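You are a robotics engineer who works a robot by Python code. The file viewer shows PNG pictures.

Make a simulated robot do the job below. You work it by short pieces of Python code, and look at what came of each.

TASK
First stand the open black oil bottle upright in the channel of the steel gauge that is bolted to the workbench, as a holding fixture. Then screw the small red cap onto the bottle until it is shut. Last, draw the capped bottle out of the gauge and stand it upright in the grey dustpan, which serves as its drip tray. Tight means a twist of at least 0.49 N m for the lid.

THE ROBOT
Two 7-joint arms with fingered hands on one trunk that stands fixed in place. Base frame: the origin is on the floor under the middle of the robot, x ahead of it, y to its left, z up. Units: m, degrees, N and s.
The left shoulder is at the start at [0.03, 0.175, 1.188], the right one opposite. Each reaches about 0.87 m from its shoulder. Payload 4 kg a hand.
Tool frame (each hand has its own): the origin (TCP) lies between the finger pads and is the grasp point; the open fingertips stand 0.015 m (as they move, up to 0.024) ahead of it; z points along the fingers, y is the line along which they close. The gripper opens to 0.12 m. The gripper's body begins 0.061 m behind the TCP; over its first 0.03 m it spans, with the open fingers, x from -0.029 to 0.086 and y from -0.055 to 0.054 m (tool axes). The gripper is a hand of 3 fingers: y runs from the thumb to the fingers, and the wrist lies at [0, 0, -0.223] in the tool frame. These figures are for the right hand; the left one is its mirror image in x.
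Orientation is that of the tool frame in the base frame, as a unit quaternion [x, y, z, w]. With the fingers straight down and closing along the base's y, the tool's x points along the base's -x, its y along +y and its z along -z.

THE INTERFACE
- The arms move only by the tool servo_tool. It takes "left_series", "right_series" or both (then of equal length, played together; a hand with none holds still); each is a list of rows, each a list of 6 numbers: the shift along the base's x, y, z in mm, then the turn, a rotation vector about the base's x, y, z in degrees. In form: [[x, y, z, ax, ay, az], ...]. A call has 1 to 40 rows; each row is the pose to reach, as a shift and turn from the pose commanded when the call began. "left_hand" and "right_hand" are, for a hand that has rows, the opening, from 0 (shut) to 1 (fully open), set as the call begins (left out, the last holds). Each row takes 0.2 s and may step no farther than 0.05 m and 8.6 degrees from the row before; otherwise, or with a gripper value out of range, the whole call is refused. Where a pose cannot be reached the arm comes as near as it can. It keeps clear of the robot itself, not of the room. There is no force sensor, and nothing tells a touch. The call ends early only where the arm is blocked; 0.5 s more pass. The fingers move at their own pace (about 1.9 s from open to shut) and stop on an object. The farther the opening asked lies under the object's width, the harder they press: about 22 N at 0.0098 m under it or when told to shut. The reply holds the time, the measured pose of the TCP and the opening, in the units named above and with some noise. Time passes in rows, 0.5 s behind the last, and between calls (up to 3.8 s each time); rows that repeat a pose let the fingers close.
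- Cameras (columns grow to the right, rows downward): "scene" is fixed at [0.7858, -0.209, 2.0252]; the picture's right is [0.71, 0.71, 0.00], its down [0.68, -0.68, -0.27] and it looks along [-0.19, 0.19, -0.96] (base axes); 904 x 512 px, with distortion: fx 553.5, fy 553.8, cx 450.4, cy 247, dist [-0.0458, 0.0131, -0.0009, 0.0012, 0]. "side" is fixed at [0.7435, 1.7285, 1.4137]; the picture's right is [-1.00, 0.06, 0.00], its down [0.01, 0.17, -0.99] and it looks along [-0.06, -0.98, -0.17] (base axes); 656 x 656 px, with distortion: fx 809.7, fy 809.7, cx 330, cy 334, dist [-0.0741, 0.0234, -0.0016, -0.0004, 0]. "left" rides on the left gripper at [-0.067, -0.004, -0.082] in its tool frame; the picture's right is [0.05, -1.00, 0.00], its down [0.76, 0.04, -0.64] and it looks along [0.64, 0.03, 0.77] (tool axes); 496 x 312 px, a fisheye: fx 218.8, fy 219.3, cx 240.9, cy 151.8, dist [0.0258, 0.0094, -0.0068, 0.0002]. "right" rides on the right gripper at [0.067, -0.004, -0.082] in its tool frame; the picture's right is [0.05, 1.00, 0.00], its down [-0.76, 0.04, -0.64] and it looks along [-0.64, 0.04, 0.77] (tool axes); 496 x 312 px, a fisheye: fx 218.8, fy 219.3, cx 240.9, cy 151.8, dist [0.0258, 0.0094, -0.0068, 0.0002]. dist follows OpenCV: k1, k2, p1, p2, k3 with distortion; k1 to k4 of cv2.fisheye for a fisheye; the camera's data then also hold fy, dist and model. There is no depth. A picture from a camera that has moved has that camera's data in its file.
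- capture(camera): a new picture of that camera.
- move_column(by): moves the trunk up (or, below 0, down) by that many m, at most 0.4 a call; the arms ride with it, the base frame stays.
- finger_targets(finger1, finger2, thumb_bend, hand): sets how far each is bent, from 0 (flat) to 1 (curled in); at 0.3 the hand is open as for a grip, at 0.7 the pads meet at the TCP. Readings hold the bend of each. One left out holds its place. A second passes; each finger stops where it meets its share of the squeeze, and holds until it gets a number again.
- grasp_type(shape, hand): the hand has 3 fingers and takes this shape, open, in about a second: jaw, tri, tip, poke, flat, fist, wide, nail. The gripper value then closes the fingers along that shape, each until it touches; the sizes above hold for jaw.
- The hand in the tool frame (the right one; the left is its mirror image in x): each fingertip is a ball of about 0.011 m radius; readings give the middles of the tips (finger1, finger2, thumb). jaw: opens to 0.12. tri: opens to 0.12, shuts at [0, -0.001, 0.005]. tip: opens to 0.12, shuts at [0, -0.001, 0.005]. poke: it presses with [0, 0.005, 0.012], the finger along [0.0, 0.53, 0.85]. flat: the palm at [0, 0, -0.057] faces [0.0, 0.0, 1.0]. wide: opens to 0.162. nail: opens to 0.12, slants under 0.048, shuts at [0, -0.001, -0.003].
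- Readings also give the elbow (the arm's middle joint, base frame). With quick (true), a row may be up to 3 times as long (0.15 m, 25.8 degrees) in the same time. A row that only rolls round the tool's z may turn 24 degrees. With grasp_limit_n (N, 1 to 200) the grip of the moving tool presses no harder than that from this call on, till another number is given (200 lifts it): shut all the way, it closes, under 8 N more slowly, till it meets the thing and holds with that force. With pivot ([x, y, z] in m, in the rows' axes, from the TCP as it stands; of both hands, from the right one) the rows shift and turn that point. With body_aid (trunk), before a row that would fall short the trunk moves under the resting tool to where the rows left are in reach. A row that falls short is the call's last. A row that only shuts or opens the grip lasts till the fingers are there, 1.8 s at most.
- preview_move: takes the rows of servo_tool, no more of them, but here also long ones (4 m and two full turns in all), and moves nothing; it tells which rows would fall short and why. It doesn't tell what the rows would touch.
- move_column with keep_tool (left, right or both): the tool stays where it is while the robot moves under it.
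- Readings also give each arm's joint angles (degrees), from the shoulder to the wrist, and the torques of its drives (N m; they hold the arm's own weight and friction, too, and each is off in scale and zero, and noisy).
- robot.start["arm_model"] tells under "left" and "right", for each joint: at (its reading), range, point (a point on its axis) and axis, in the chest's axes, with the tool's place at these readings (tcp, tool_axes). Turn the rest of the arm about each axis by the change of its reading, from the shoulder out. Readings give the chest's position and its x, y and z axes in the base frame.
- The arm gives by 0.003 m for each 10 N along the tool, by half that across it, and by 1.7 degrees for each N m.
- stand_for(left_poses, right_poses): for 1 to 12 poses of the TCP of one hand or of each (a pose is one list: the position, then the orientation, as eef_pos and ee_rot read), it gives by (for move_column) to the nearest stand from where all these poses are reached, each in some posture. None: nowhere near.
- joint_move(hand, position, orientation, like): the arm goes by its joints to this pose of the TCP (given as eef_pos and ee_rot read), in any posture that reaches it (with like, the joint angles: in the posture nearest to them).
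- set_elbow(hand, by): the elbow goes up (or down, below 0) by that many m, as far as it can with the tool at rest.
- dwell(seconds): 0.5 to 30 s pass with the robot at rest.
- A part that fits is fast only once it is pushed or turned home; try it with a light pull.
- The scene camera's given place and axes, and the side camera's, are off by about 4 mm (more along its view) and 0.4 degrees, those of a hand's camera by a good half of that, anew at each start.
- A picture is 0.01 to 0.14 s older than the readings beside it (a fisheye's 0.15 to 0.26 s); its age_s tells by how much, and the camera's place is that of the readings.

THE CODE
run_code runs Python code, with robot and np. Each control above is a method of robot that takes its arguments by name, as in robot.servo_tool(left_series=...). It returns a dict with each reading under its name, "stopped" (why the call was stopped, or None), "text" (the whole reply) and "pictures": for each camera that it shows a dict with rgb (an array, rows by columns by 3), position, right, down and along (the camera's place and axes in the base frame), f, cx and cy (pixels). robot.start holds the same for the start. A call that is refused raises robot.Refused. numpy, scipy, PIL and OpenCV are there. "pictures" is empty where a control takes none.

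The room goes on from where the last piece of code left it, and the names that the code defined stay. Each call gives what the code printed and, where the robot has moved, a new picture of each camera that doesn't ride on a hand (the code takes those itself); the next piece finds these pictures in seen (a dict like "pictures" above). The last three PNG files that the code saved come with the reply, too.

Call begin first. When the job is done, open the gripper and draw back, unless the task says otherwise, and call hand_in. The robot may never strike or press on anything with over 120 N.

Request:
begin()

```text
The code runs in /workdir/runs/start0.
clock: 0.0
left_eef_pos: [0.4289, 0.1301, 1.3317]
left_ee_rot: [0.0, 1.0, 0.0, 0.0]
left_finger_gap: 0.12
left_shape: jaw
left_bend: [0.3, 0.3, 0.3]
left_fingertips: [[-0.0148, 0.0705, 0.0043], [0.0155, 0.0715, 0.005], [0.0009, -0.0721, 0.003]]
left_joint angles: [-25.1, 15.5, -2.8, 77.9, -17.8, 94.3, 112.2]
left_joint torques: [-3.73, -7.96, 2.63, -5.53, 0.09, 0.04, -0.04]
left_elbow: [0.1437, 0.2345, 1.4972]
right_eef_pos: [0.4737, -0.3241, 1.2683]
right_ee_rot: [0.0, 1.0, 0.0, 0.0]
right_finger_gap: 0.1198
right_shape: jaw
right_bend: [0.3, 0.3, 0.3]
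right_fingertips: [[0.0147, 0.0702, 0.0056], [-0.0145, 0.0704, 0.0047], [-0.0001, -0.0714, 0.0035]]
right_joint angles: [8.3, 18.1, 5.0, 72.8, -21.6, 87.9, -93.0]
right_joint torques: [-5.05, -11.82, 2.66, -6.38, -0.01, -0.01, 0.07]
right_elbow: [0.1672, -0.2947, 1.4697]
trunk travel left (down, up): [-0.25, 0.29]
chest position: [0.0003, -0.0007, 1.1883]
chest axes: [[1.0, 0.0, -0.0003], [0.0, 1.0, 0.0], [0.0003, 0.0, 1.0]]
at 0 s; pictures: scene, side
```

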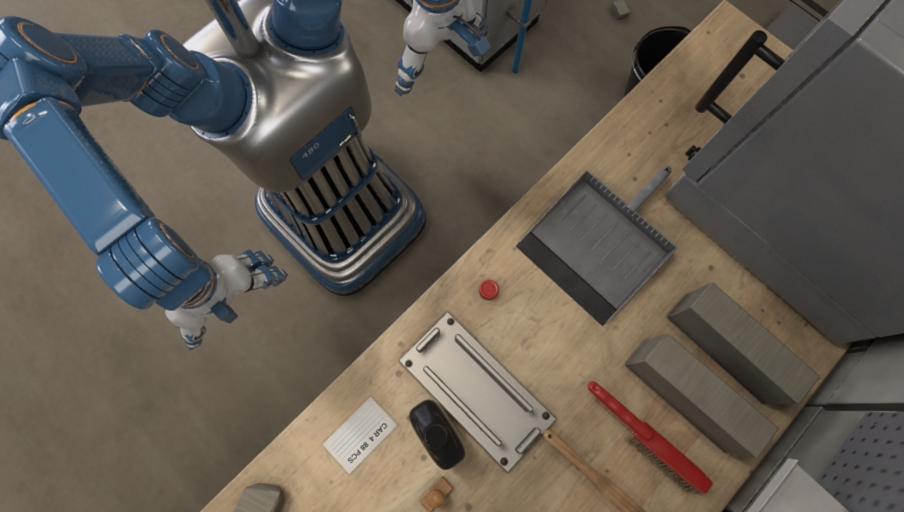

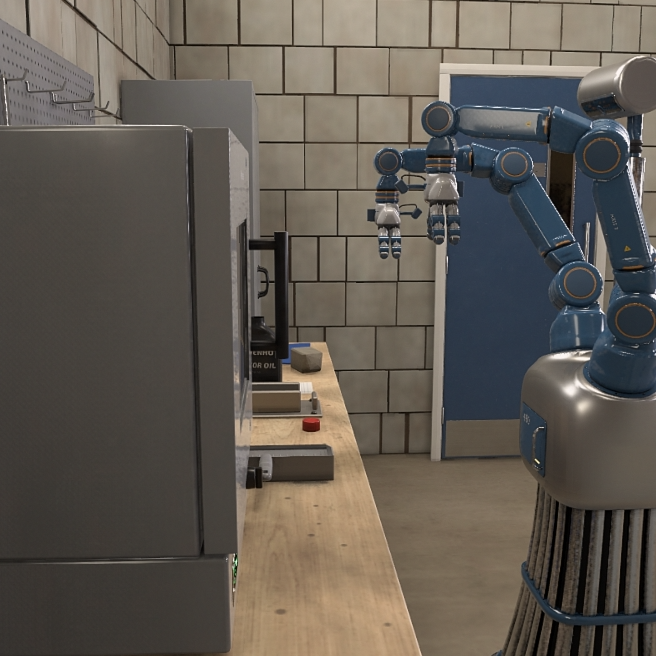

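```python
import cv2, json
from PIL import Image
print(robot.start.keys())
print(robot.start['arm_model'])
P=robot.start['pictures']
for k,v in P.items():
    print(k,{a:(b if a!='rgb' else b.shape) for a,b in v.items()})
def save(rgb,name,box=None,s=1):
    im=Image.fromarray(np.asarray(rgb).astype(np.uint8))
    if box: im=im.crop(box)
    if s!=1: im=im.resize((int(im.width*s),int(im.height*s)),Image.BICUBIC)
    im.save(name)
save(P['scene']['rgb'],'a.png',(370,260,610,512),4)
save(P['side']['rgb'],'b.png',(220,290,380,500),5)
r=robot.capture(camera='right')
print(r.keys()); print({a:(b if a!='rgb' else b.shape) for a,b in r['pictures']['right'].items()})
save(r['pictures']['right']['rgb'],'c.png',None,2)
```

```text
dict_keys(['stopped', 'text', 'clock', 'left_eef_pos', 'left_ee_rot', 'left_finger_gap', 'left_shape', 'left_bend', 'left_fingertips', 'left_joint angles', 'left_joint torques', 'left_elbow', 'right_eef_pos', 'right_ee_rot', 'right_finger_gap', 'right_shape', 'right_bend', 'right_fingertips', 'right_joint angles', 'right_joint torques', 'right_elbow', 'trunk travel left (down, up)', 'chest position', 'chest axes', 'pictures', 'arm_model'])
{'left': {'at': [-25.12, 15.53, -2.8, 77.87, -17.8, 94.29, 112.24], 'range': [[-129.0, 129.0], [-84.0, 118.0], [-147.0, 147.0], [2.0, 147.0], [-164.0, 164.0], [-115.0, 115.0], [-172.0, 172.0]], 'point': [[0.0296, 0.1201, -0.1501], [0.0296, 0.175, 0.0002], [0.0538, 0.1973, 0.0945], [0.1423, 0.2338, 0.3099], [0.2348, 0.2078, 0.3514], [0.4276, 0.129, 0.3671], [0.4277, 0.129, 0.2971]], 'axis': [[-0.0003, 0.3429, 0.9394], [0.4246, 0.8505, -0.3103], [-0.2421, -0.2236, -0.9441], [0.3816, 0.8727, -0.3045], [-0.923, 0.3773, -0.0752], [0.3784, 0.9257, 0.0003], [-0.0004, -0.0002, 1.0]], 'slides': [False, False, False, False, False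, False, False], 'tcp': [0.4277, 0.1291, 0.1446], 'tool_axes': [[-1.0, -0.0001, -0.0004], [-0.0001, 1.0, 0.0002], [0.0004, 0.0002, -1.0]]}, 'right': {'at': [8.32, 18.15, 5.0, 72.81, -21.57, 87.94, -93.03], 'range': [[-129.0, 129.0], [-84.0, 118.0], [-147.0, 147.0], [2.0, 147.0], [-164.0, 164.0], [-115.0, 115.0], [-172.0, 172.0]], 'point': [[0.0296, -0.1201, -0.1501], [0.0296, -0.175, 0.0002], [0.0603, -0.2118, 0.0878], [0.1662, -0.2954, 0.2811], [0.2648, -0.3139, 0.311], [0.4733, -0.3249, 0.3036], [0.4733, -0.3249, 0.2336]], 'axis': [[0.0003, 0.3429, -0.9394], [0.1446, 0.9295, 0.3393], [0.3079, -0.3682, 0.8773], [0.0621, 0.9279, 0.3676], [0.998, -0.0527, -0.0355], [0.0528, 0.9986, 0.0002], [0.0004, 0.0002, -1.0]], 'slides': [False, False, False, False, False, False, False], 'tcp': [0.4734, -0.3249, 0.081], 'tool_axes': [[-1.0, -0.0001, -0.0004], [-0.0001, 1.0, 0.0002], [0.0004, 0.0002, -1.0]]}}
scene {'position': array([ 0.7858, -0.209 ,  2.0252]), 'right': array([0.7075, 0.7067, 0.    ]), 'down': array([ 0.6802, -0.6809, -0.2714]), 'along': array([-0.1918,  0.192 , -0.9625]), 'f': 553.5, 'cx': 450.4, 'cy': 247.0, 'fy': 553.8, 'dist': array([-0.0458,  0.0131, -0.0009,  0.0012,  0.    ]), 'model': 'radial', 'age_s': 0.045, 'rgb': (512, 904, 3)}
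right {'position': array([ 0.4086, -0.3293,  1.351 ]), 'right': array([-0.0534,  0.9985,  0.0012]), 'down': array([0.7635, 0.0401, 0.6446]), 'along': array([ 0.6436,  0.0353, -0.7645]), 'f': 218.8, 'cx': 240.9, 'cy': 151.8, 'fy': 219.3, 'dist': array([ 0.0258,  0.0094, -0.0068,  0.0002]), 'model': 'fisheye', 'age_s': 0.235, 'rgb': (312, 496, 3)}
left {'position': array([0.4972, 0.125 , 1.4156]), 'right': array([-5.470e-02, -9.985e-01, -9.000e-04]), 'down': array([-0.7639,  0.0412,  0.644 ]), 'along': array([-0.643 ,  0.0359, -0.765 ]), 'f': 218.8, 'cx': 240.9, 'cy': 151.8, 'fy': 219.3, 'dist': array([ 0.0258,  0.0094, -0.0068,  0.0002]), 'model': 'fisheye', 'age_s': 0.175, 'rgb': (312, 496, 3)}
side {'position': array([0.7435, 1.7285, 1.4137]), 'right': array([-0.9983,  0.0584,  0.    ]), 'down': array([ 0.0101,  0.1719, -0.9851]), 'along': array([-0.0575, -0.9834, -0.1721]), 'f': 809.7, 'cx': 330.0, 'cy': 334.0, 'fy': 809.7, 'dist': array([-0.0741,  0.0234, -0.0016, -0.0004,  0.    ]), 'model': 'radial', 'age_s': 0.034, 'rgb': (656, 656, 3)}
dict_keys(['stopped', 'text', 'taken', 'pictures'])
{'position': array([ 0.4086, -0.3293,  1.351 ]), 'right': array([-0.0534,  0.9985,  0.0012]), 'down': array([0.7635, 0.0401, 0.6446]), 'along': array([ 0.6436,  0.0353, -0.7645]), 'f': 218.8, 'cx': 240.9, 'cy': 151.8, 'fy': 219.3, 'dist': array([ 0.0258,  0.0094, -0.0068,  0.0002]), 'model': 'fisheye', 'age_s': 0.235, 'rgb': (312, 496, 3)}
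at 0 s; pictures: a.png, b.png, c.png
```

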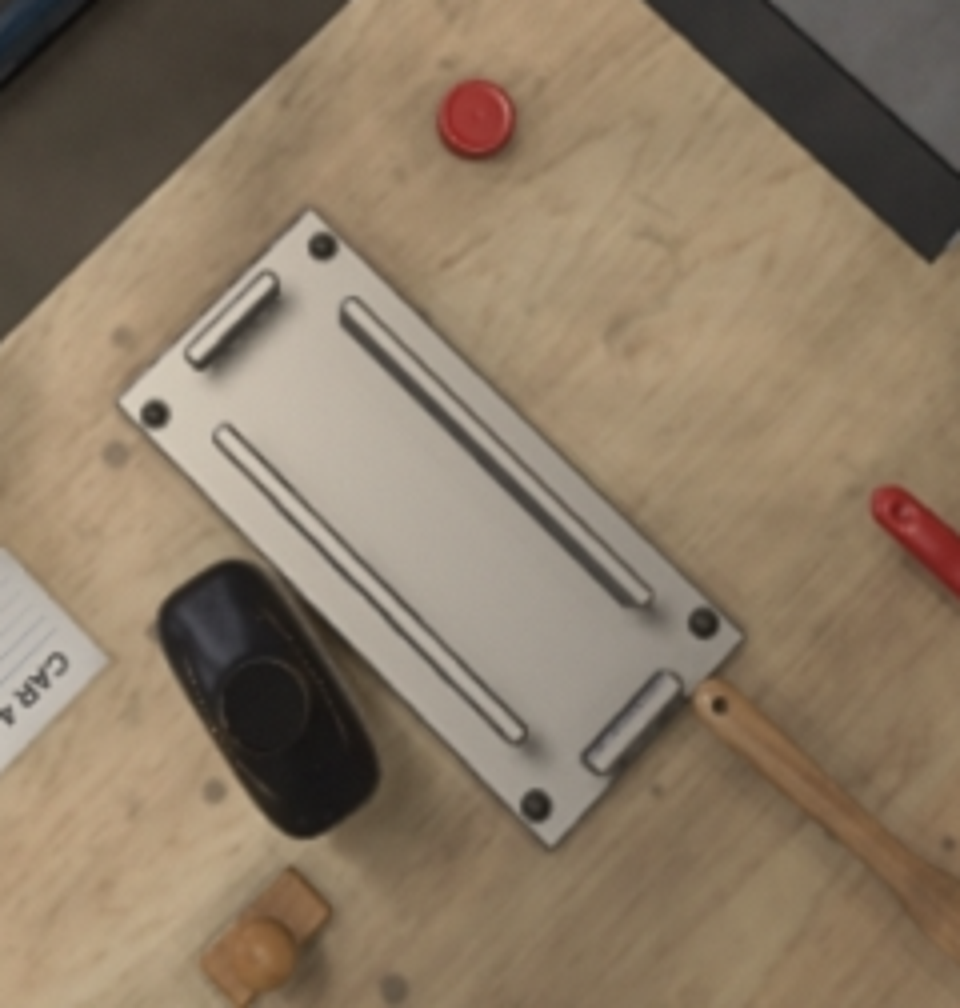

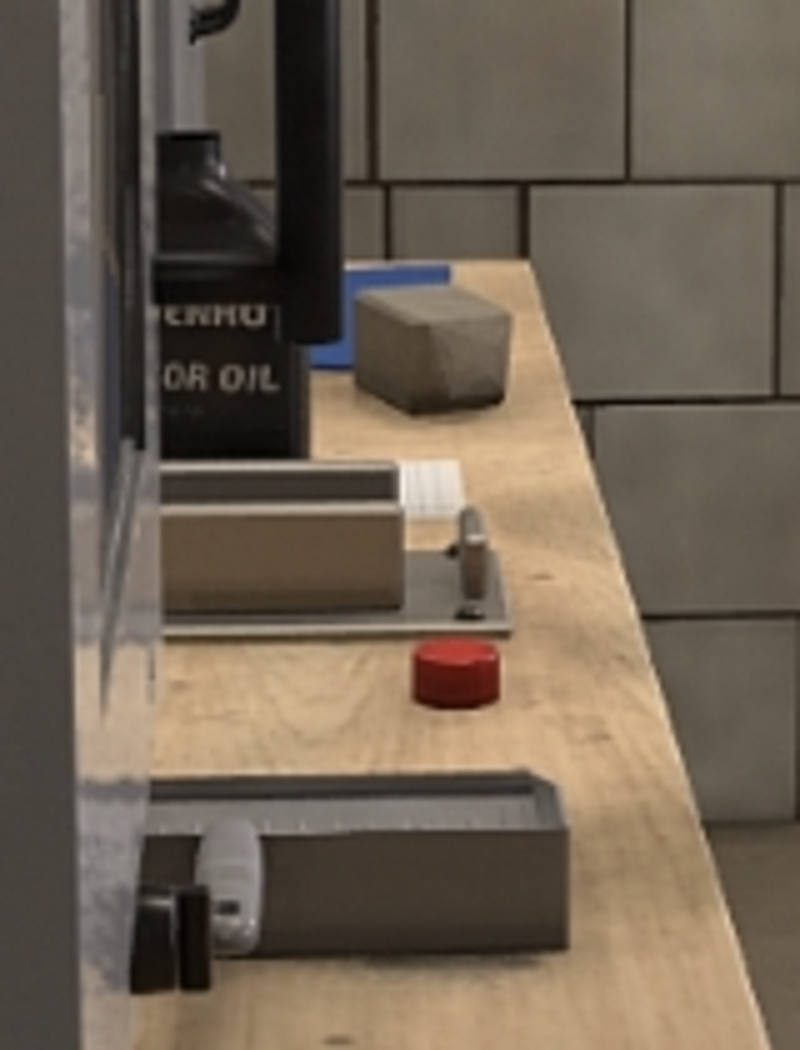

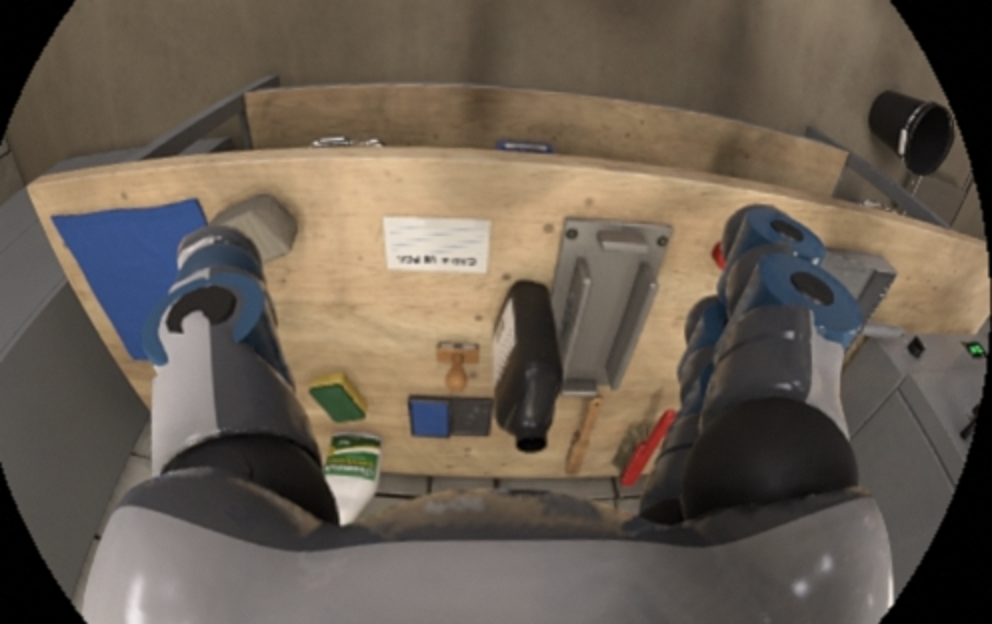

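```python
from scipy.spatial.transform import Rotation as Rot
def KD(c):
    return np.array([[c['f'],0,c['cx']],[0,c['fy'],c['cy']],[0,0,1.]]),np.array(c['dist'],float)
def Rc(c): return np.array([c['right'],c['down'],c['along']],float)
def ray(c,uv):
    K,D=KD(c); p=np.array(uv,float).reshape(1,1,2)
    if c['model']=='fisheye': n=cv2.fisheye.undistortPoints(p,K,D.reshape(4,1)).ravel()
    else: n=cv2.undistortPoints(p,K,D).ravel()
    d=Rc(c).T@np.array([n[0],n[1],1.]); return np.array(c['position'],float),d/np.linalg.norm(d)
def proj(c,X):
    X=np.atleast_2d(np.array(X,float)); K,D=KD(c)
    Y=(X-np.array(c['position']))@Rc(c).T
    if c['model']=='fisheye':
        r=np.hypot(Y[:,0],Y[:,1]); th=np.arctan2(r,Y[:,2])
        td=th*(1+D[0]*th**2+D[1]*th**4+D[2]*th**6+D[3]*th**8)
        s=td/np.maximum(r,1e-12)
        return np.c_[K[0,0]*Y[:,0]*s+K[0,2],K[1,1]*Y[:,1]*s+K[1,2]]
    return cv2.projectPoints(Y.reshape(-1,1,3),np.zeros(3),np.zeros(3),K,D)[0].reshape(-1,2)
def onz(c,uv,z):
    o,d=ray(c,uv); return o+d*(z-o[2])/d[2]
def tri(*obs):
    A=np.zeros((3,3));b=np.zeros(3);rs=[]
    for c,uv in obs:
        o,d=ray(c,uv);M=np.eye(3)-np.outer(d,d);A+=M;b+=M@o;rs.append((o,M))
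    X=np.linalg.solve(A,b); return X,[round(float(np.linalg.norm(M@(X-o))),4) for o,M in rs]
np.set_printoptions(precision=4,suppress=True,linewidth=150)
sc=P['scene'];sd=P['side'];rc=P['right']
A=lambda x,y:(370+(x+.5)/4-.5,260+(y+.5)/4-.5)
B=lambda x,y:(220+(x+.5)/5-.5,290+(y+.5)/5-.5)
C=lambda x,y:((x+.5)/2-.5,(y+.5)/2-.5)
print('cap top',tri((sc,A(478,117)),(sd,B(457,651))))
print('neck top',tri((sc,A(263,706)),(sd,B(180,133)),(rc,C(531,441))))
print('plate corner near-left',tri((sc,A(309,207)),(sd,B(510,628)),(rc,C(672,225))))
print('plate corner near-right',tri((sc,A(119,402)),(rc,C(565,217))))
print('bolts',tri((sc,A(322,246)),(rc,C(663,241)),(sd,B(468,609))),tri((sc,A(155,413)),(rc,C(572,234))))
print('rail left near top',tri((sc,A(349,301)),(sd,B(403,505)),(rc,C(656,281))))
print('rail right near top',tri((sc,A(220,428)),(sd,B(398,463)),(rc,C(584,264))))
save(P['left']['rgb'],'c.png',None,2)
save(P['scene']['rgb'],'a.png',(490,140,720,350),4)
```

```text
cap top (array([0.6842, 0.0045, 0.9203]), [0.0005, 0.0005])
neck top (array([ 0.8068, -0.2597,  1.1076]), [0.003, 0.0068, 0.0068])
plate corner near-left (array([ 0.6523, -0.0842,  0.9036]), [0.0029, 0.005, 0.0069])
plate corner near-right (array([ 0.6536, -0.2201,  0.8944]), [0.0034, 0.0034])
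bolts (array([ 0.6718, -0.0938,  0.9106]), [0.0034, 0.0067, 0.0046]) (array([ 0.6711, -0.2106,  0.9039]), [0.0039, 0.0039])
rail left near top (array([ 0.7026, -0.1086,  0.9557]), [0.0038, 0.0043, 0.0073])
rail right near top (array([ 0.699 , -0.1975,  0.9493]), [0.0052, 0.0111, 0.0146])
at 0 s; pictures: c.png, a.png
```

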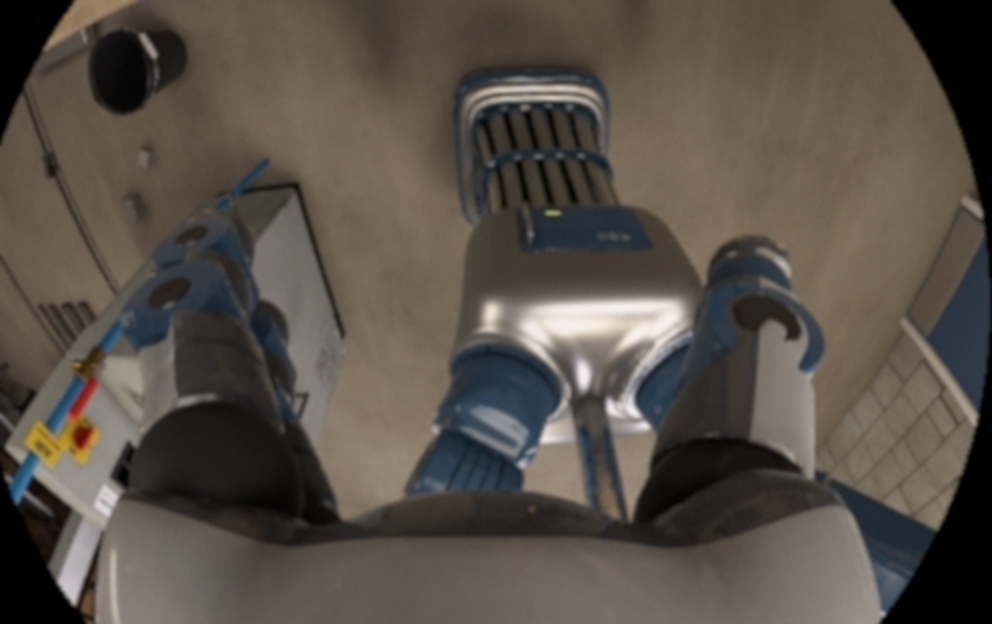

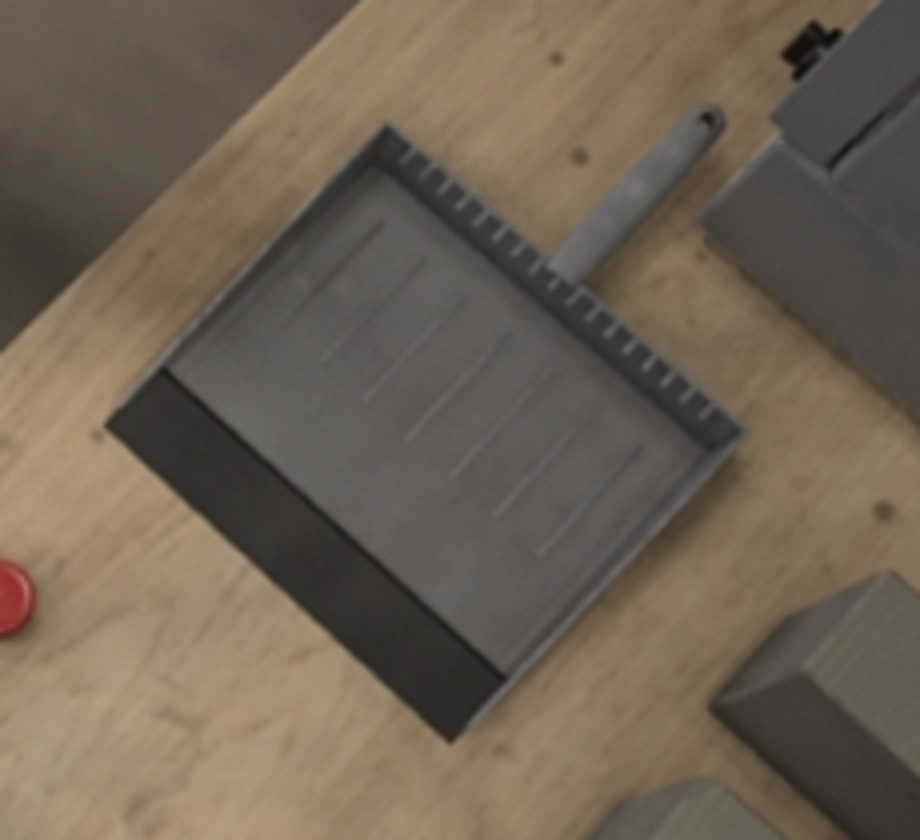

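```python
AM=robot.start['arm_model']
def fk(hand,q,chest=np.array([0,0,1.1883])):
    m=AM[hand]; R=np.eye(3); t=np.zeros(3); pts=[]
    for i in range(7):
        a=np.array(m['axis'][i]);a=a/np.linalg.norm(a);p=np.array(m['point'][i])
        pts.append(R@p+t+chest)
        Ri=Rot.from_rotvec(a*np.radians(q[i]-m['at'][i])).as_matrix()
        t=R@(p-Ri@p)+t; R=R@Ri
    return R@np.array(m['tcp'])+t+chest, R@np.array(m['tool_axes']).T, np.array(pts)
def Rtool(az,tilt,hand='right',roll=0):
    # tilt: 0 = straight down, 90 = horizontal along azimuth az ; camera on the upper/outer side
    a=np.radians(az);t=np.radians(tilt)
    z=np.array([np.cos(a)*np.sin(t),np.sin(a)*np.sin(t),-np.cos(t)])
    y=np.array([-np.sin(a),np.cos(a),0])*(-1 if hand=='right' else 1)
    R=np.c_[np.cross(y,z),y,z]
    return R@Rot.from_euler('z',roll,degrees=True).as_matrix()
def pose(p,R): return list(map(float,p))+list(map(float,Rot.from_matrix(R).as_quat()))
for z in (1.0,1.03,1.05):
    pass
print('bottle outline at z=1.03',[onz(sc,A(*p),1.03) for p in [(158,610),(245,560),(380,775),(300,838)]])
print('rails',[onz(sc,A(*p),0.955) for p in [(349,301),(648,600),(220,428),(520,738)]])
print('stops',[onz(sc,A(*p),0.95) for p in [(272,277),(192,358),(675,680),(594,768)]])
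print('plate',[onz(sc,A(*p),0.905) for p in [(309,207),(119,402),(744,635),(551,849)]])
A2=lambda x,y:(490+(x+.5)/4-.5,140+(y+.5)/4-.5)
print('pan',[onz(sc,A2(*p),0.902) for p in [(105,425),(452,743),(165,368),(503,678),(378,168),(712,455)]])
print('pan top',tri((sc,A2(387,122)),(sd,B(568,826))))
print(robot.stand_for(right_poses=[pose([0.79,-0.255,1.02],Rtool(-15,70)),pose([0.74,-0.153,1.1],Rtool(0,70))]))
print(robot.stand_for(right_poses=[pose([0.75,-0.153,1.12],Rtool(a,35)) for a in (-35,0,35)]))
print(robot.stand_for(right_poses=[pose([0.684,0.004,0.912],Rtool(a,35)) for a in (10,)]))
print(robot.stand_for(left_poses=[pose([0.684,0.004,0.912],Rtool(a,35,'left')) for a in (-10,)]))
```

```text
bottle outline at z=1.03 [array([ 0.7467, -0.2711,  1.03  ]), array([ 0.7583, -0.2297,  1.03  ]), array([ 0.8622, -0.2515,  1.03  ]), array([ 0.8561, -0.2934,  1.03  ])]
rails [array([ 0.7055, -0.111 ,  0.955 ]), array([ 0.9021, -0.1114,  0.955 ]), array([ 0.7046, -0.197 ,  0.955 ]), array([ 0.9021, -0.1978,  0.955 ])]
stops [array([ 0.6706, -0.1288,  0.95  ]), array([ 0.671 , -0.1833,  0.95  ]), array([ 0.936 , -0.1284,  0.95  ]), array([ 0.9359, -0.1832,  0.95  ])]
plate [array([ 0.6538, -0.087 ,  0.905 ]), array([ 0.6561, -0.2232,  0.905 ]), array([ 0.9519, -0.086 ,  0.905 ]), array([ 0.9528, -0.2233,  0.905 ])]
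pan [array([0.658 , 0.1144, 0.902 ]), array([0.8982, 0.1166, 0.902 ]), array([0.659, 0.16 , 0.902]), array([0.895 , 0.1604, 0.902 ]), array([0.6639, 0.3266, 0.902 ]), array([0.8967, 0.3294, 0.902 ])]
pan top (array([0.6554, 0.3283, 0.9467]), [0.0005, 0.0005])
{'stopped': None, 'text': 'by: 0.0', 'by': 0.0, 'pictures': {}}
{'stopped': None, 'text': 'by: None', 'by': None, 'pictures': {}}
{'stopped': None, 'text': 'by: -0.1', 'by': -0.1, 'pictures': {}}
{'stopped': None, 'text': 'by: -0.1', 'by': -0.1, 'pictures': {}}
at 0 s; pictures: scene, side
```

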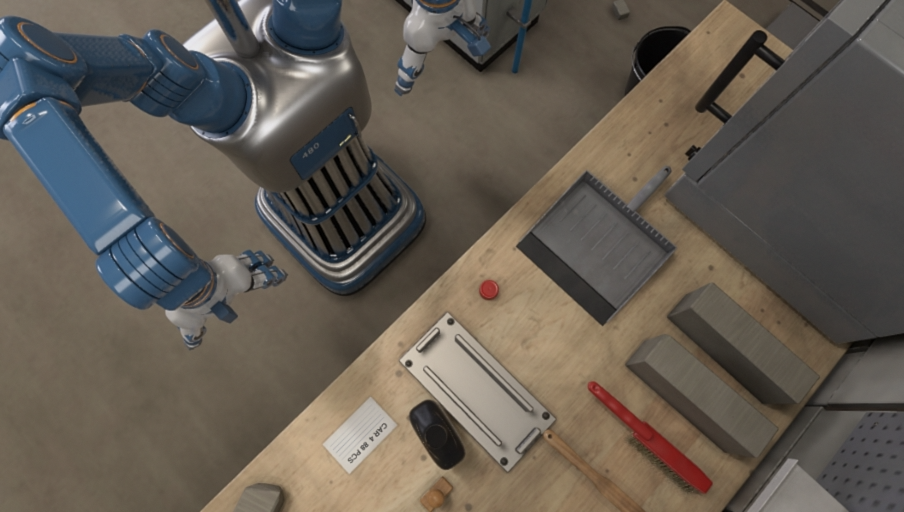

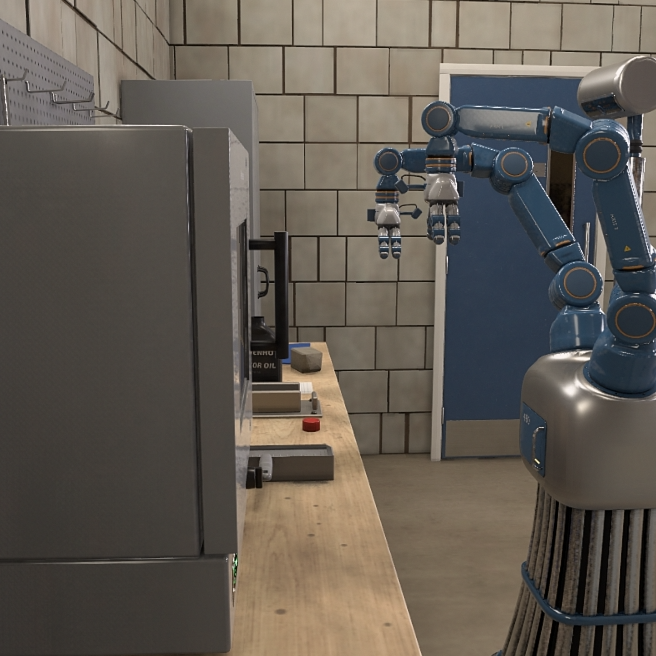

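```python
import time
t0=time.time()
for tilt in (25,35,45,60,90):
    row=[]
    for az in (-60,-45,-30,-15,0,15,30,45,60):
        row.append(robot.stand_for(right_poses=[pose([0.75,-0.154,1.115],Rtool(az,tilt))])['by'])
    print(tilt,row)
print(time.time()-t0)
print(robot.stand_for(right_poses=[pose([0.684,0.004,0.912],Rtool(15,t)) for t in (20,)]))
# longest shoulder-wrist
for q4 in (2,10,20,30):
    q=list(AM['right']['at']);q[3]=q4
    p,R,pts=fk('right',q); print(q4,np.linalg.norm(pts[5]-pts[1]))
```

```text
25 [None, None, None, None, None, None, None, None, None]
35 [None, None, None, 0.1, 0.1, 0.1, 0.1, None, None]
45 [None, None, 0.1, 0.1, 0.1, 0.1, 0.1, None, None]
60 [None, 0.0, 0.0, 0.0, 0.0, 0.0, 0.0, 0.0, None]
90 [None, 0.0, 0.0, 0.0, 0.0, 0.0, 0.0, 0.0, None]
3.708051919937134
{'stopped': None, 'text': 'by: 0.0', 'by': 0.0, 'pictures': {}}
2 0.6412123675551059
10 0.6438899773218717
20 0.6428324418392625
30 0.6368902591535782
at 0 s; pictures: scene, side
```

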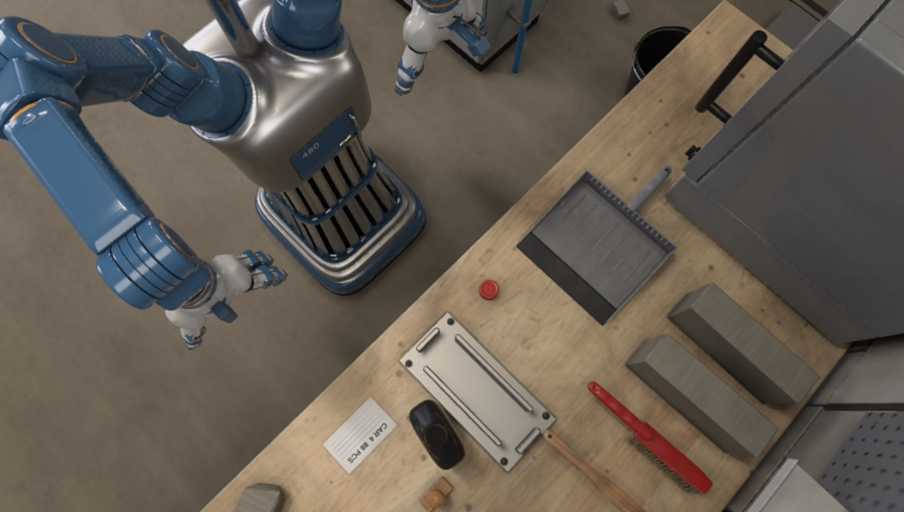

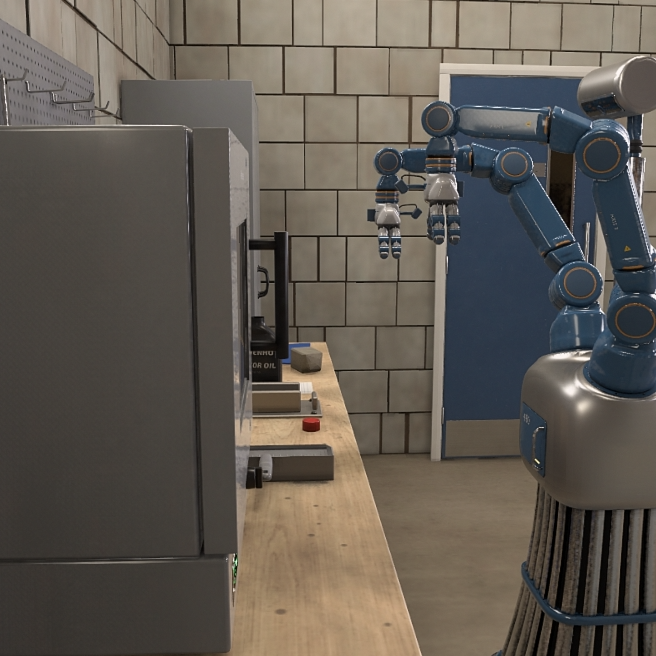

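```python
cmd={h:[np.array(AM[h]['tcp'])+np.array(robot.start['chest position']),Rot.from_quat(robot.start[h+'_ee_rot']).as_matrix()] for h in ('left','right')}
for h in cmd: print(h,cmd[h][0],robot.start[h+'_eef_pos'])
last={}
def rep(r,h):
    p=np.array(r[h+'_eef_pos']);R=Rot.from_quat(r[h+'_ee_rot']).as_matrix()
    e=Rot.from_matrix(R@cmd[h][1].T).as_rotvec(degrees=True)
    print(f"t={r['clock']} {h} pos {p} err_mm {np.round((p-cmd[h][0])*1000,1)} rot_err {np.round(e,2)} gap {r[h+'_finger_gap']} q {r[h+'_joint angles']} chest {r['chest position'][2]} stopped {r['stopped']}")
def rows_from(h,poses):
    p0,R0=cmd[h]
    return [list(map(float,(p-p0)*1000))+list(map(float,Rot.from_matrix(R@R0.T).as_rotvec(degrees=True))) for p,R in poses]
def path(h,p,R,step=0.025,astep=6.,start=None):
    p0,R0=start if start is not None else cmd[h]
    p=np.array(p,float); rv=Rot.from_matrix(R@R0.T).as_rotvec()
    n=int(max(1,np.ceil(1.3*max(np.linalg.norm(p-p0)/step,np.degrees(np.linalg.norm(rv))/astep))))
    out=[]
    for i in range(1,n+1):
        u=i/n; s=0.5*u+0.5*(0.5-0.5*np.cos(np.pi*u))
        out.append((p0+(p-p0)*s,Rot.from_rotvec(rv*s).as_matrix()@R0))
    return out
def play(h,poses,grip=None,quiet=False,**kw):
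    global last
    i=0
    while i<len(poses):
        ch=poses[i:i+20]
        a={h+'_series':rows_from(h,ch)}
        if grip is not None and i==0: a[h+'_hand']=grip
        r=robot.servo_tool(**a,**kw); last=r
        cmd[h]=[ch[-1][0].copy(),ch[-1][1].copy()]
        if r['stopped']:
            print('STOPPED',r['text']); break
        i+=20
    if not quiet: rep(r,h)
    return r
def go(h,p=None,R=None,step=0.025,astep=6.,grip=None,**kw):
    if p is None:p=cmd[h][0]
    if R is None:R=cmd[h][1]
    return play(h,path(h,p,R,step,astep),grip,**kw)
def prev(h,poses):
    if len(poses)>40: poses=[poses[int(i)] for i in np.linspace(0,len(poses)-1,40)]
    return robot.preview_move(**{h+'_series':rows_from(h,poses)})['text']
shots=[]
def shot(cam):
    c=robot.capture(camera=cam)['pictures'][cam]; c['name']=cam; shots.append(c); return c
h='right'
cmd['right'][0]=np.array([0.4737,-0.3249,1.2690]); cmd['left'][0]=np.array([0.4283,0.1295,1.3322])
R1=Rot.from_euler('z',-90,degrees=True).as_matrix()@cmd[h][1]
go(h,R=R1)
go(h,R=Rtool(0,0))
ps=path(h,[0.60,-0.26,1.2],Rtool(0,60))
print(prev(h,ps))
print(last['text'])
```

```text
left [0.428  0.1284 1.3329] [0.4289, 0.1301, 1.3317]
right [ 0.4737 -0.3256  1.2693] [0.4737, -0.3241, 1.2683]
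t=4.3 right pos [ 0.4736 -0.3256  1.2684] err_mm [-0.1 -0.7 -0.6] rot_err [-0.16  0.16  0.32] gap 0.1198 q [-0.5, 18.3, -7.3, 72.7, -17.9, 87.1, -6.1] chest 1.1883 stopped None
t=8.6 right pos [ 0.4748 -0.3242  1.2691] err_mm [1.1 0.7 0.1] rot_err [ 0.23 -0.    0.11] gap 0.1198 q [-9.5, 19.0, -20.2, 72.7, -13.2, 86.1, 81.0] chest 1.1883 stopped None
every row is in reach
right fingertips at the last pose, as now bent (base frame): [[0.612, -0.33, 1.211], [0.597, -0.33, 1.185], [0.603, -0.188, 1.198]]
clock: 8.6
left_eef_pos: [0.4288, 0.13, 1.3317]
left_ee_rot: [0.0, 1.0, 0.0, 0.0]
left_finger_gap: 0.12
left_shape: jaw
left_bend: [0.3, 0.3, 0.3]
left_fingertips: [[-0.0148, 0.0705, 0.0043], [0.0155, 0.0715, 0.005], [0.0009, -0.0721, 0.003]]
left_joint angles: [-25.1, 15.5, -2.8, 77.9, -17.8, 94.3, 112.2]
left_joint torques: [-3.74, -8.09, 2.51, -5.45, 0.08, 0.02, -0.05]
left_elbow: [0.1437, 0.2345, 1.4972]
right_eef_pos: [0.4748, -0.3242, 1.2691]
right_ee_rot: [1.0, 0.001, 0.0, -0.002]
right_finger_gap: 0.1198
right_shape: jaw
right_bend: [0.3, 0.3, 0.3]
right_fingertips: [[0.0147, 0.0702, 0.0056], [-0.0145, 0.0704, 0.0047], [-0.0001, -0.0714, 0.0035]]
right_joint angles: [-9.5, 19.0, -20.2, 72.7, -13.2, 86.1, 81.0]
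right_joint torques: [-5.58, -9.61, 1.73, -7.07, 0.07, -0.01, 0.06]
right_elbow: [0.1745, -0.2702, 1.4761]
right joints allow a turn about the tool's z of: [100.0, -260.0]
trunk travel left (down, up): [-0.25, 0.29]
chest position: [0.0003, -0.0007, 1.1883]
chest axes: [[1.0, 0.0, -0.0003], [0.0, 1.0, 0.0], [0.0003, 0.0, 1.0]]
at 9 s; pictures: scene, side
```

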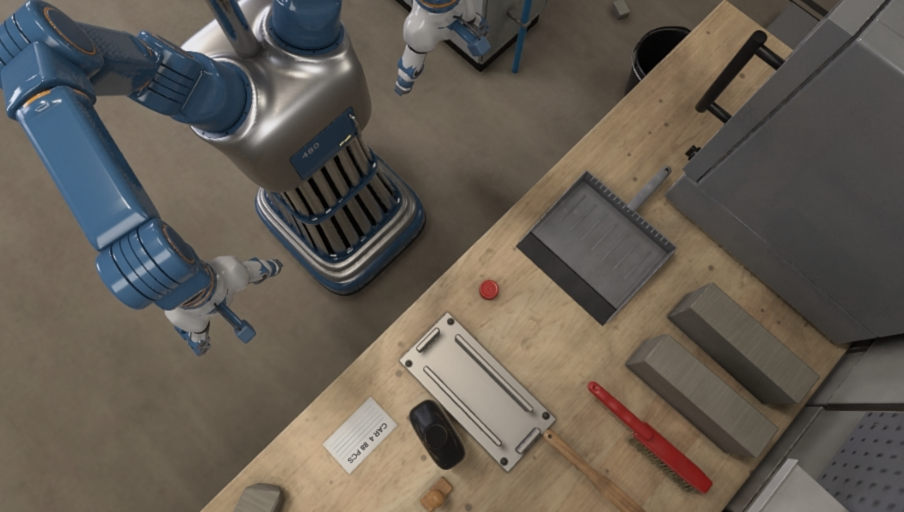

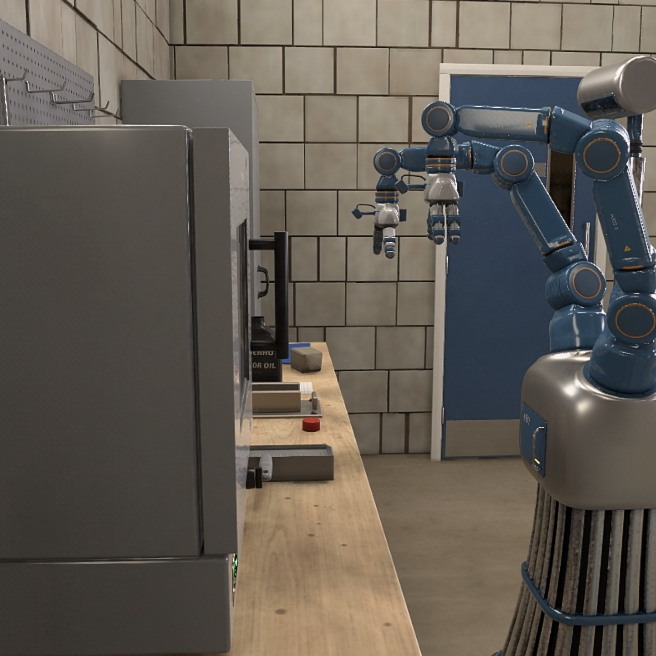

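```python
go(h,[0.68,-0.225,1.12],Rtool(-15,75))
v1=shot('right'); save(v1['rgb'],'a.png',None,2)
print(v1['position'],v1['along'])
go(h,[0.71,-0.10,1.13],Rtool(-25,75))
v2=shot('right'); save(v2['rgb'],'b.png',None,2)
go(h,[0.71,-0.37,1.13],Rtool(15,75))
v3=shot('right'); save(v3['rgb'],'c.png',None,2)
```

```text
t=12.6 right pos [ 0.6807 -0.2242  1.1183] err_mm [ 0.7  0.8 -1.7] rot_err [-0.05 -0.24 -0.08] gap 0.1198 q [-49.0, 77.4, -77.0, 105.9, -2.0, -34.9, 145.8] chest 1.1885 stopped None
[ 0.6218 -0.2056  1.2038] [ 0.5445 -0.1847 -0.8182]
t=14.5 right pos [ 0.7098 -0.1005  1.1289] err_mm [-0.2 -0.5 -1.1] rot_err [-0.16 -0.07  0.14] gap 0.1198 q [-59.7, 93.5, -84.2, 87.7, 17.7, -0.1, 147.3] chest 1.1886 stopped None
t=18.1 right pos [ 0.7108 -0.3707  1.1285] err_mm [ 0.8 -0.7 -1.5] rot_err [-0.15  0.22 -0.31] gap 0.1198 q [-10.2, 64.0, -70.9, 80.8, -45.4, -68.4, 152.9] chest 1.1887 stopped None
at 18 s; pictures: scene, side, a.png, b.png, c.png
```

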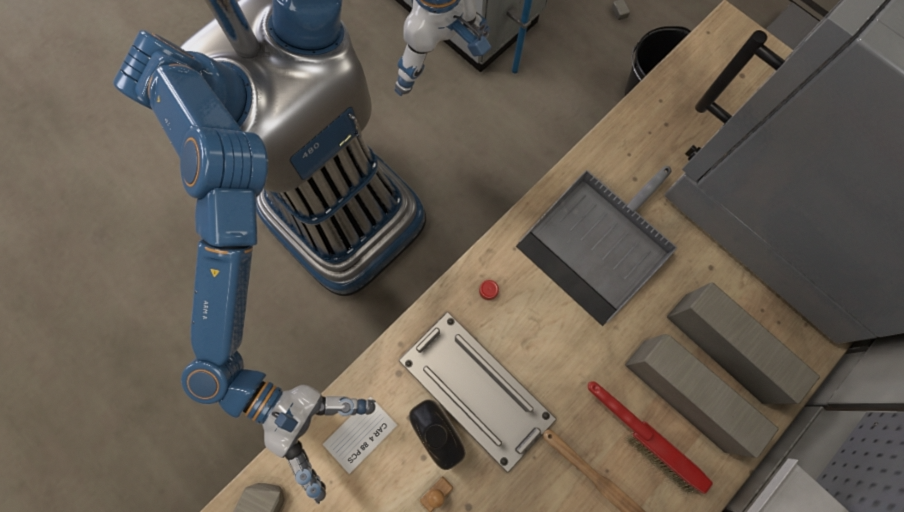

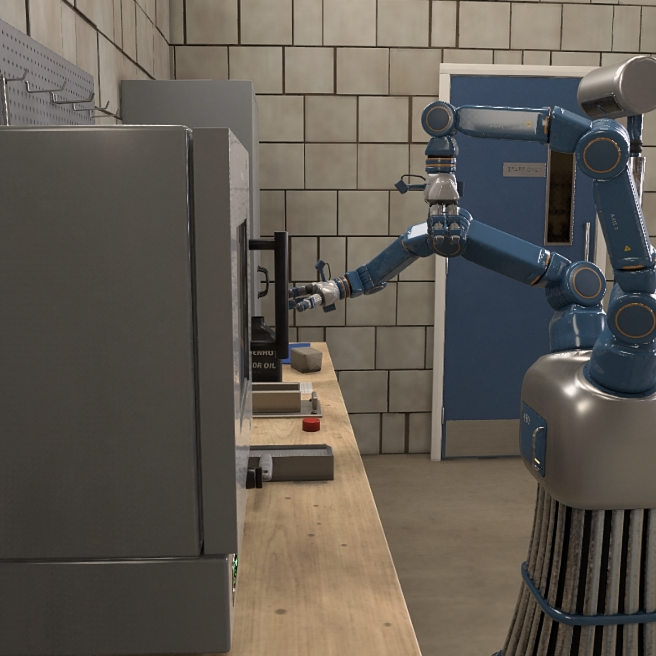

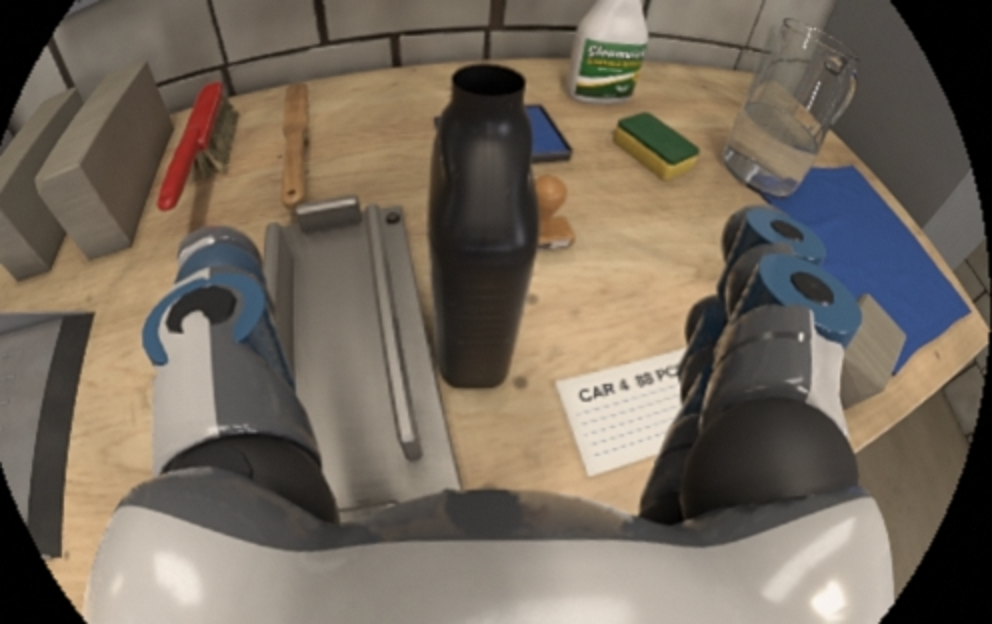

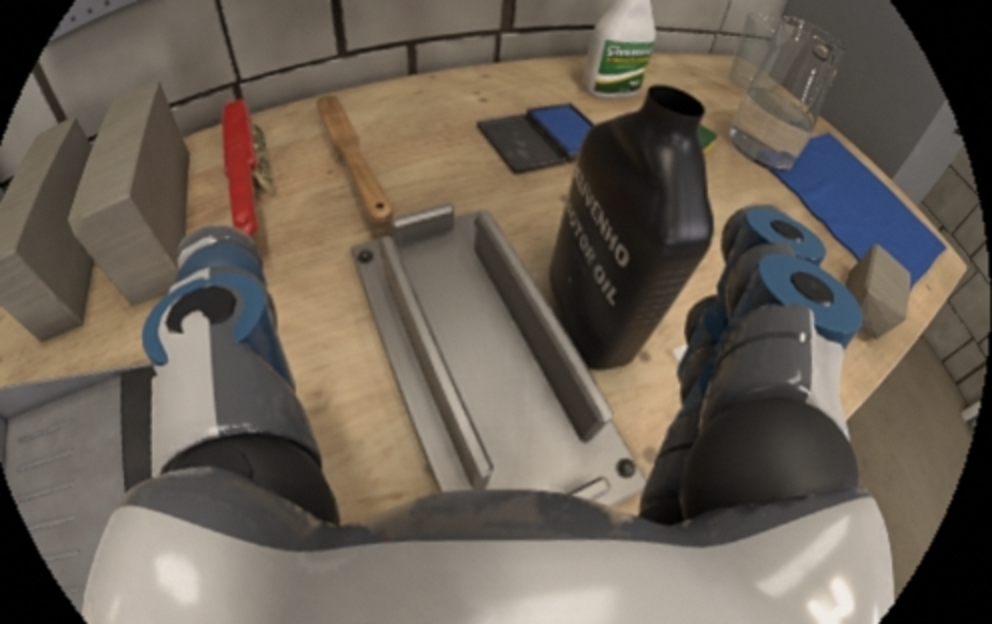

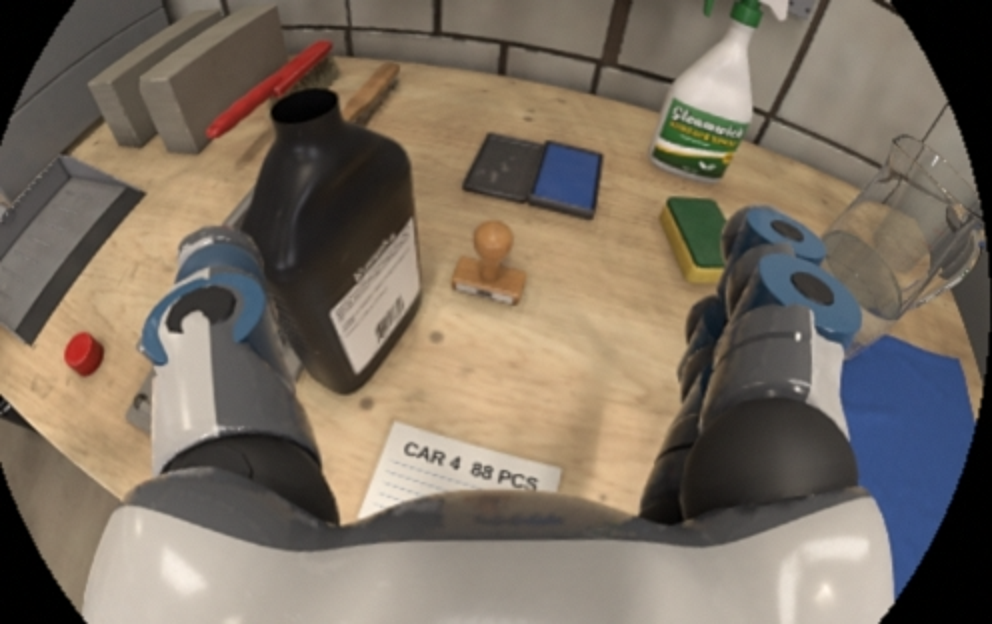

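```python
go(h,[0.66,-0.30,1.22],Rtool(0,80))
ims=[]
for shp in ('jaw','tri','tip'):
    r=robot.grasp_type(shape=shp,hand='right')
    for g in (0.6,0.42,0.32,0.2):
        r=robot.servo_tool(right_series=[[0]*6],right_hand=g)
        print(shp,g,r['right_finger_gap'],r['right_bend'],r['right_fingertips'])
        if g==0.32:
            c=shot('right'); s=shot('scene')
            uv=proj(s,cmd[h][0])[0].astype(int)
            ims.append(np.hstack([c['rgb'],cv2.resize(s['rgb'][uv[1]-60:uv[1]+44,uv[0]-70:uv[0]+34],(312,312),interpolation=cv2.INTER_CUBIC)]))
r=robot.grasp_type(shape='jaw',hand='right')
save(np.vstack(ims),'a.png',None,1.3)
```

```text
t=19.8 right pos [ 0.6596 -0.3001  1.2195] err_mm [-0.4 -0.1 -0.5] rot_err [-0.15 -0.02  0.18] gap 0.1198 q [-39.8, 55.3, -80.4, 108.1, -30.8, -55.7, 144.2] chest 1.1885 stopped None
jaw 0.6 0.0715 [0.46, 0.46, 0.46] [[0.0154, 0.0464, 0.0043], [-0.0148, 0.0461, 0.0046], [0.0002, -0.0479, 0.0041]]
jaw 0.42 0.0491 [0.54, 0.53, 0.54] [[0.0147, 0.0342, 0.0053], [-0.0154, 0.0347, 0.0054], [-0.0005, -0.0364, 0.0029]]
jaw 0.32 0.0385 [0.57, 0.57, 0.57] [[0.0141, 0.0301, 0.0046], [-0.0148, 0.0303, 0.005], [-0.0002, -0.0311, 0.0038]]
jaw 0.2 0.0243 [0.64, 0.64, 0.62] [[0.0145, 0.021, 0.0046], [-0.015, 0.0212, 0.0044], [0.0005, -0.0224, 0.0021]]
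tri 0.6 0.0708 [0.46, 0.46, 0.47] [[0.0148, 0.0458, 0.0049], [-0.0152, 0.0463, 0.0055], [-0.0004, -0.0469, 0.0032]]
tri 0.42 0.05 [0.53, 0.53, 0.53] [[0.0153, 0.0357, 0.0048], [-0.0144, 0.0354, 0.0039], [-0.0005, -0.0365, 0.0028]]
tri 0.32 0.0391 [0.58, 0.57, 0.57] [[0.0153, 0.0292, 0.0044], [-0.0147, 0.0302, 0.0053], [0.0002, -0.0315, 0.0029]]
tri 0.2 0.0254 [0.63, 0.63, 0.62] [[0.0148, 0.0226, 0.0039], [-0.015, 0.0214, 0.0041], [-0.0003, -0.0232, 0.0018]]
tip 0.6 0.0706 [0.46, 0.47, 0.47] [[0.0151, 0.0463, 0.0051], [-0.0153, 0.0463, 0.0045], [0.0004, -0.0469, 0.0043]]
tip 0.42 0.048 [0.54, 0.54, 0.54] [[0.0145, 0.0334, 0.0052], [-0.0155, 0.0339, 0.0043], [-0.0004, -0.0341, 0.0031]]
tip 0.32 0.037 [0.58, 0.58, 0.58] [[0.0152, 0.0286, 0.0051], [-0.015, 0.0292, 0.0047], [0.0005, -0.0313, 0.0046]]
tip 0.2 0.0246 [0.63, 0.63, 0.62] [[0.0145, 0.0219, 0.004], [-0.0148, 0.0221, 0.0046], [-0.0003, -0.0233, 0.002]]
at 40 s; pictures: scene, side, a.png
```

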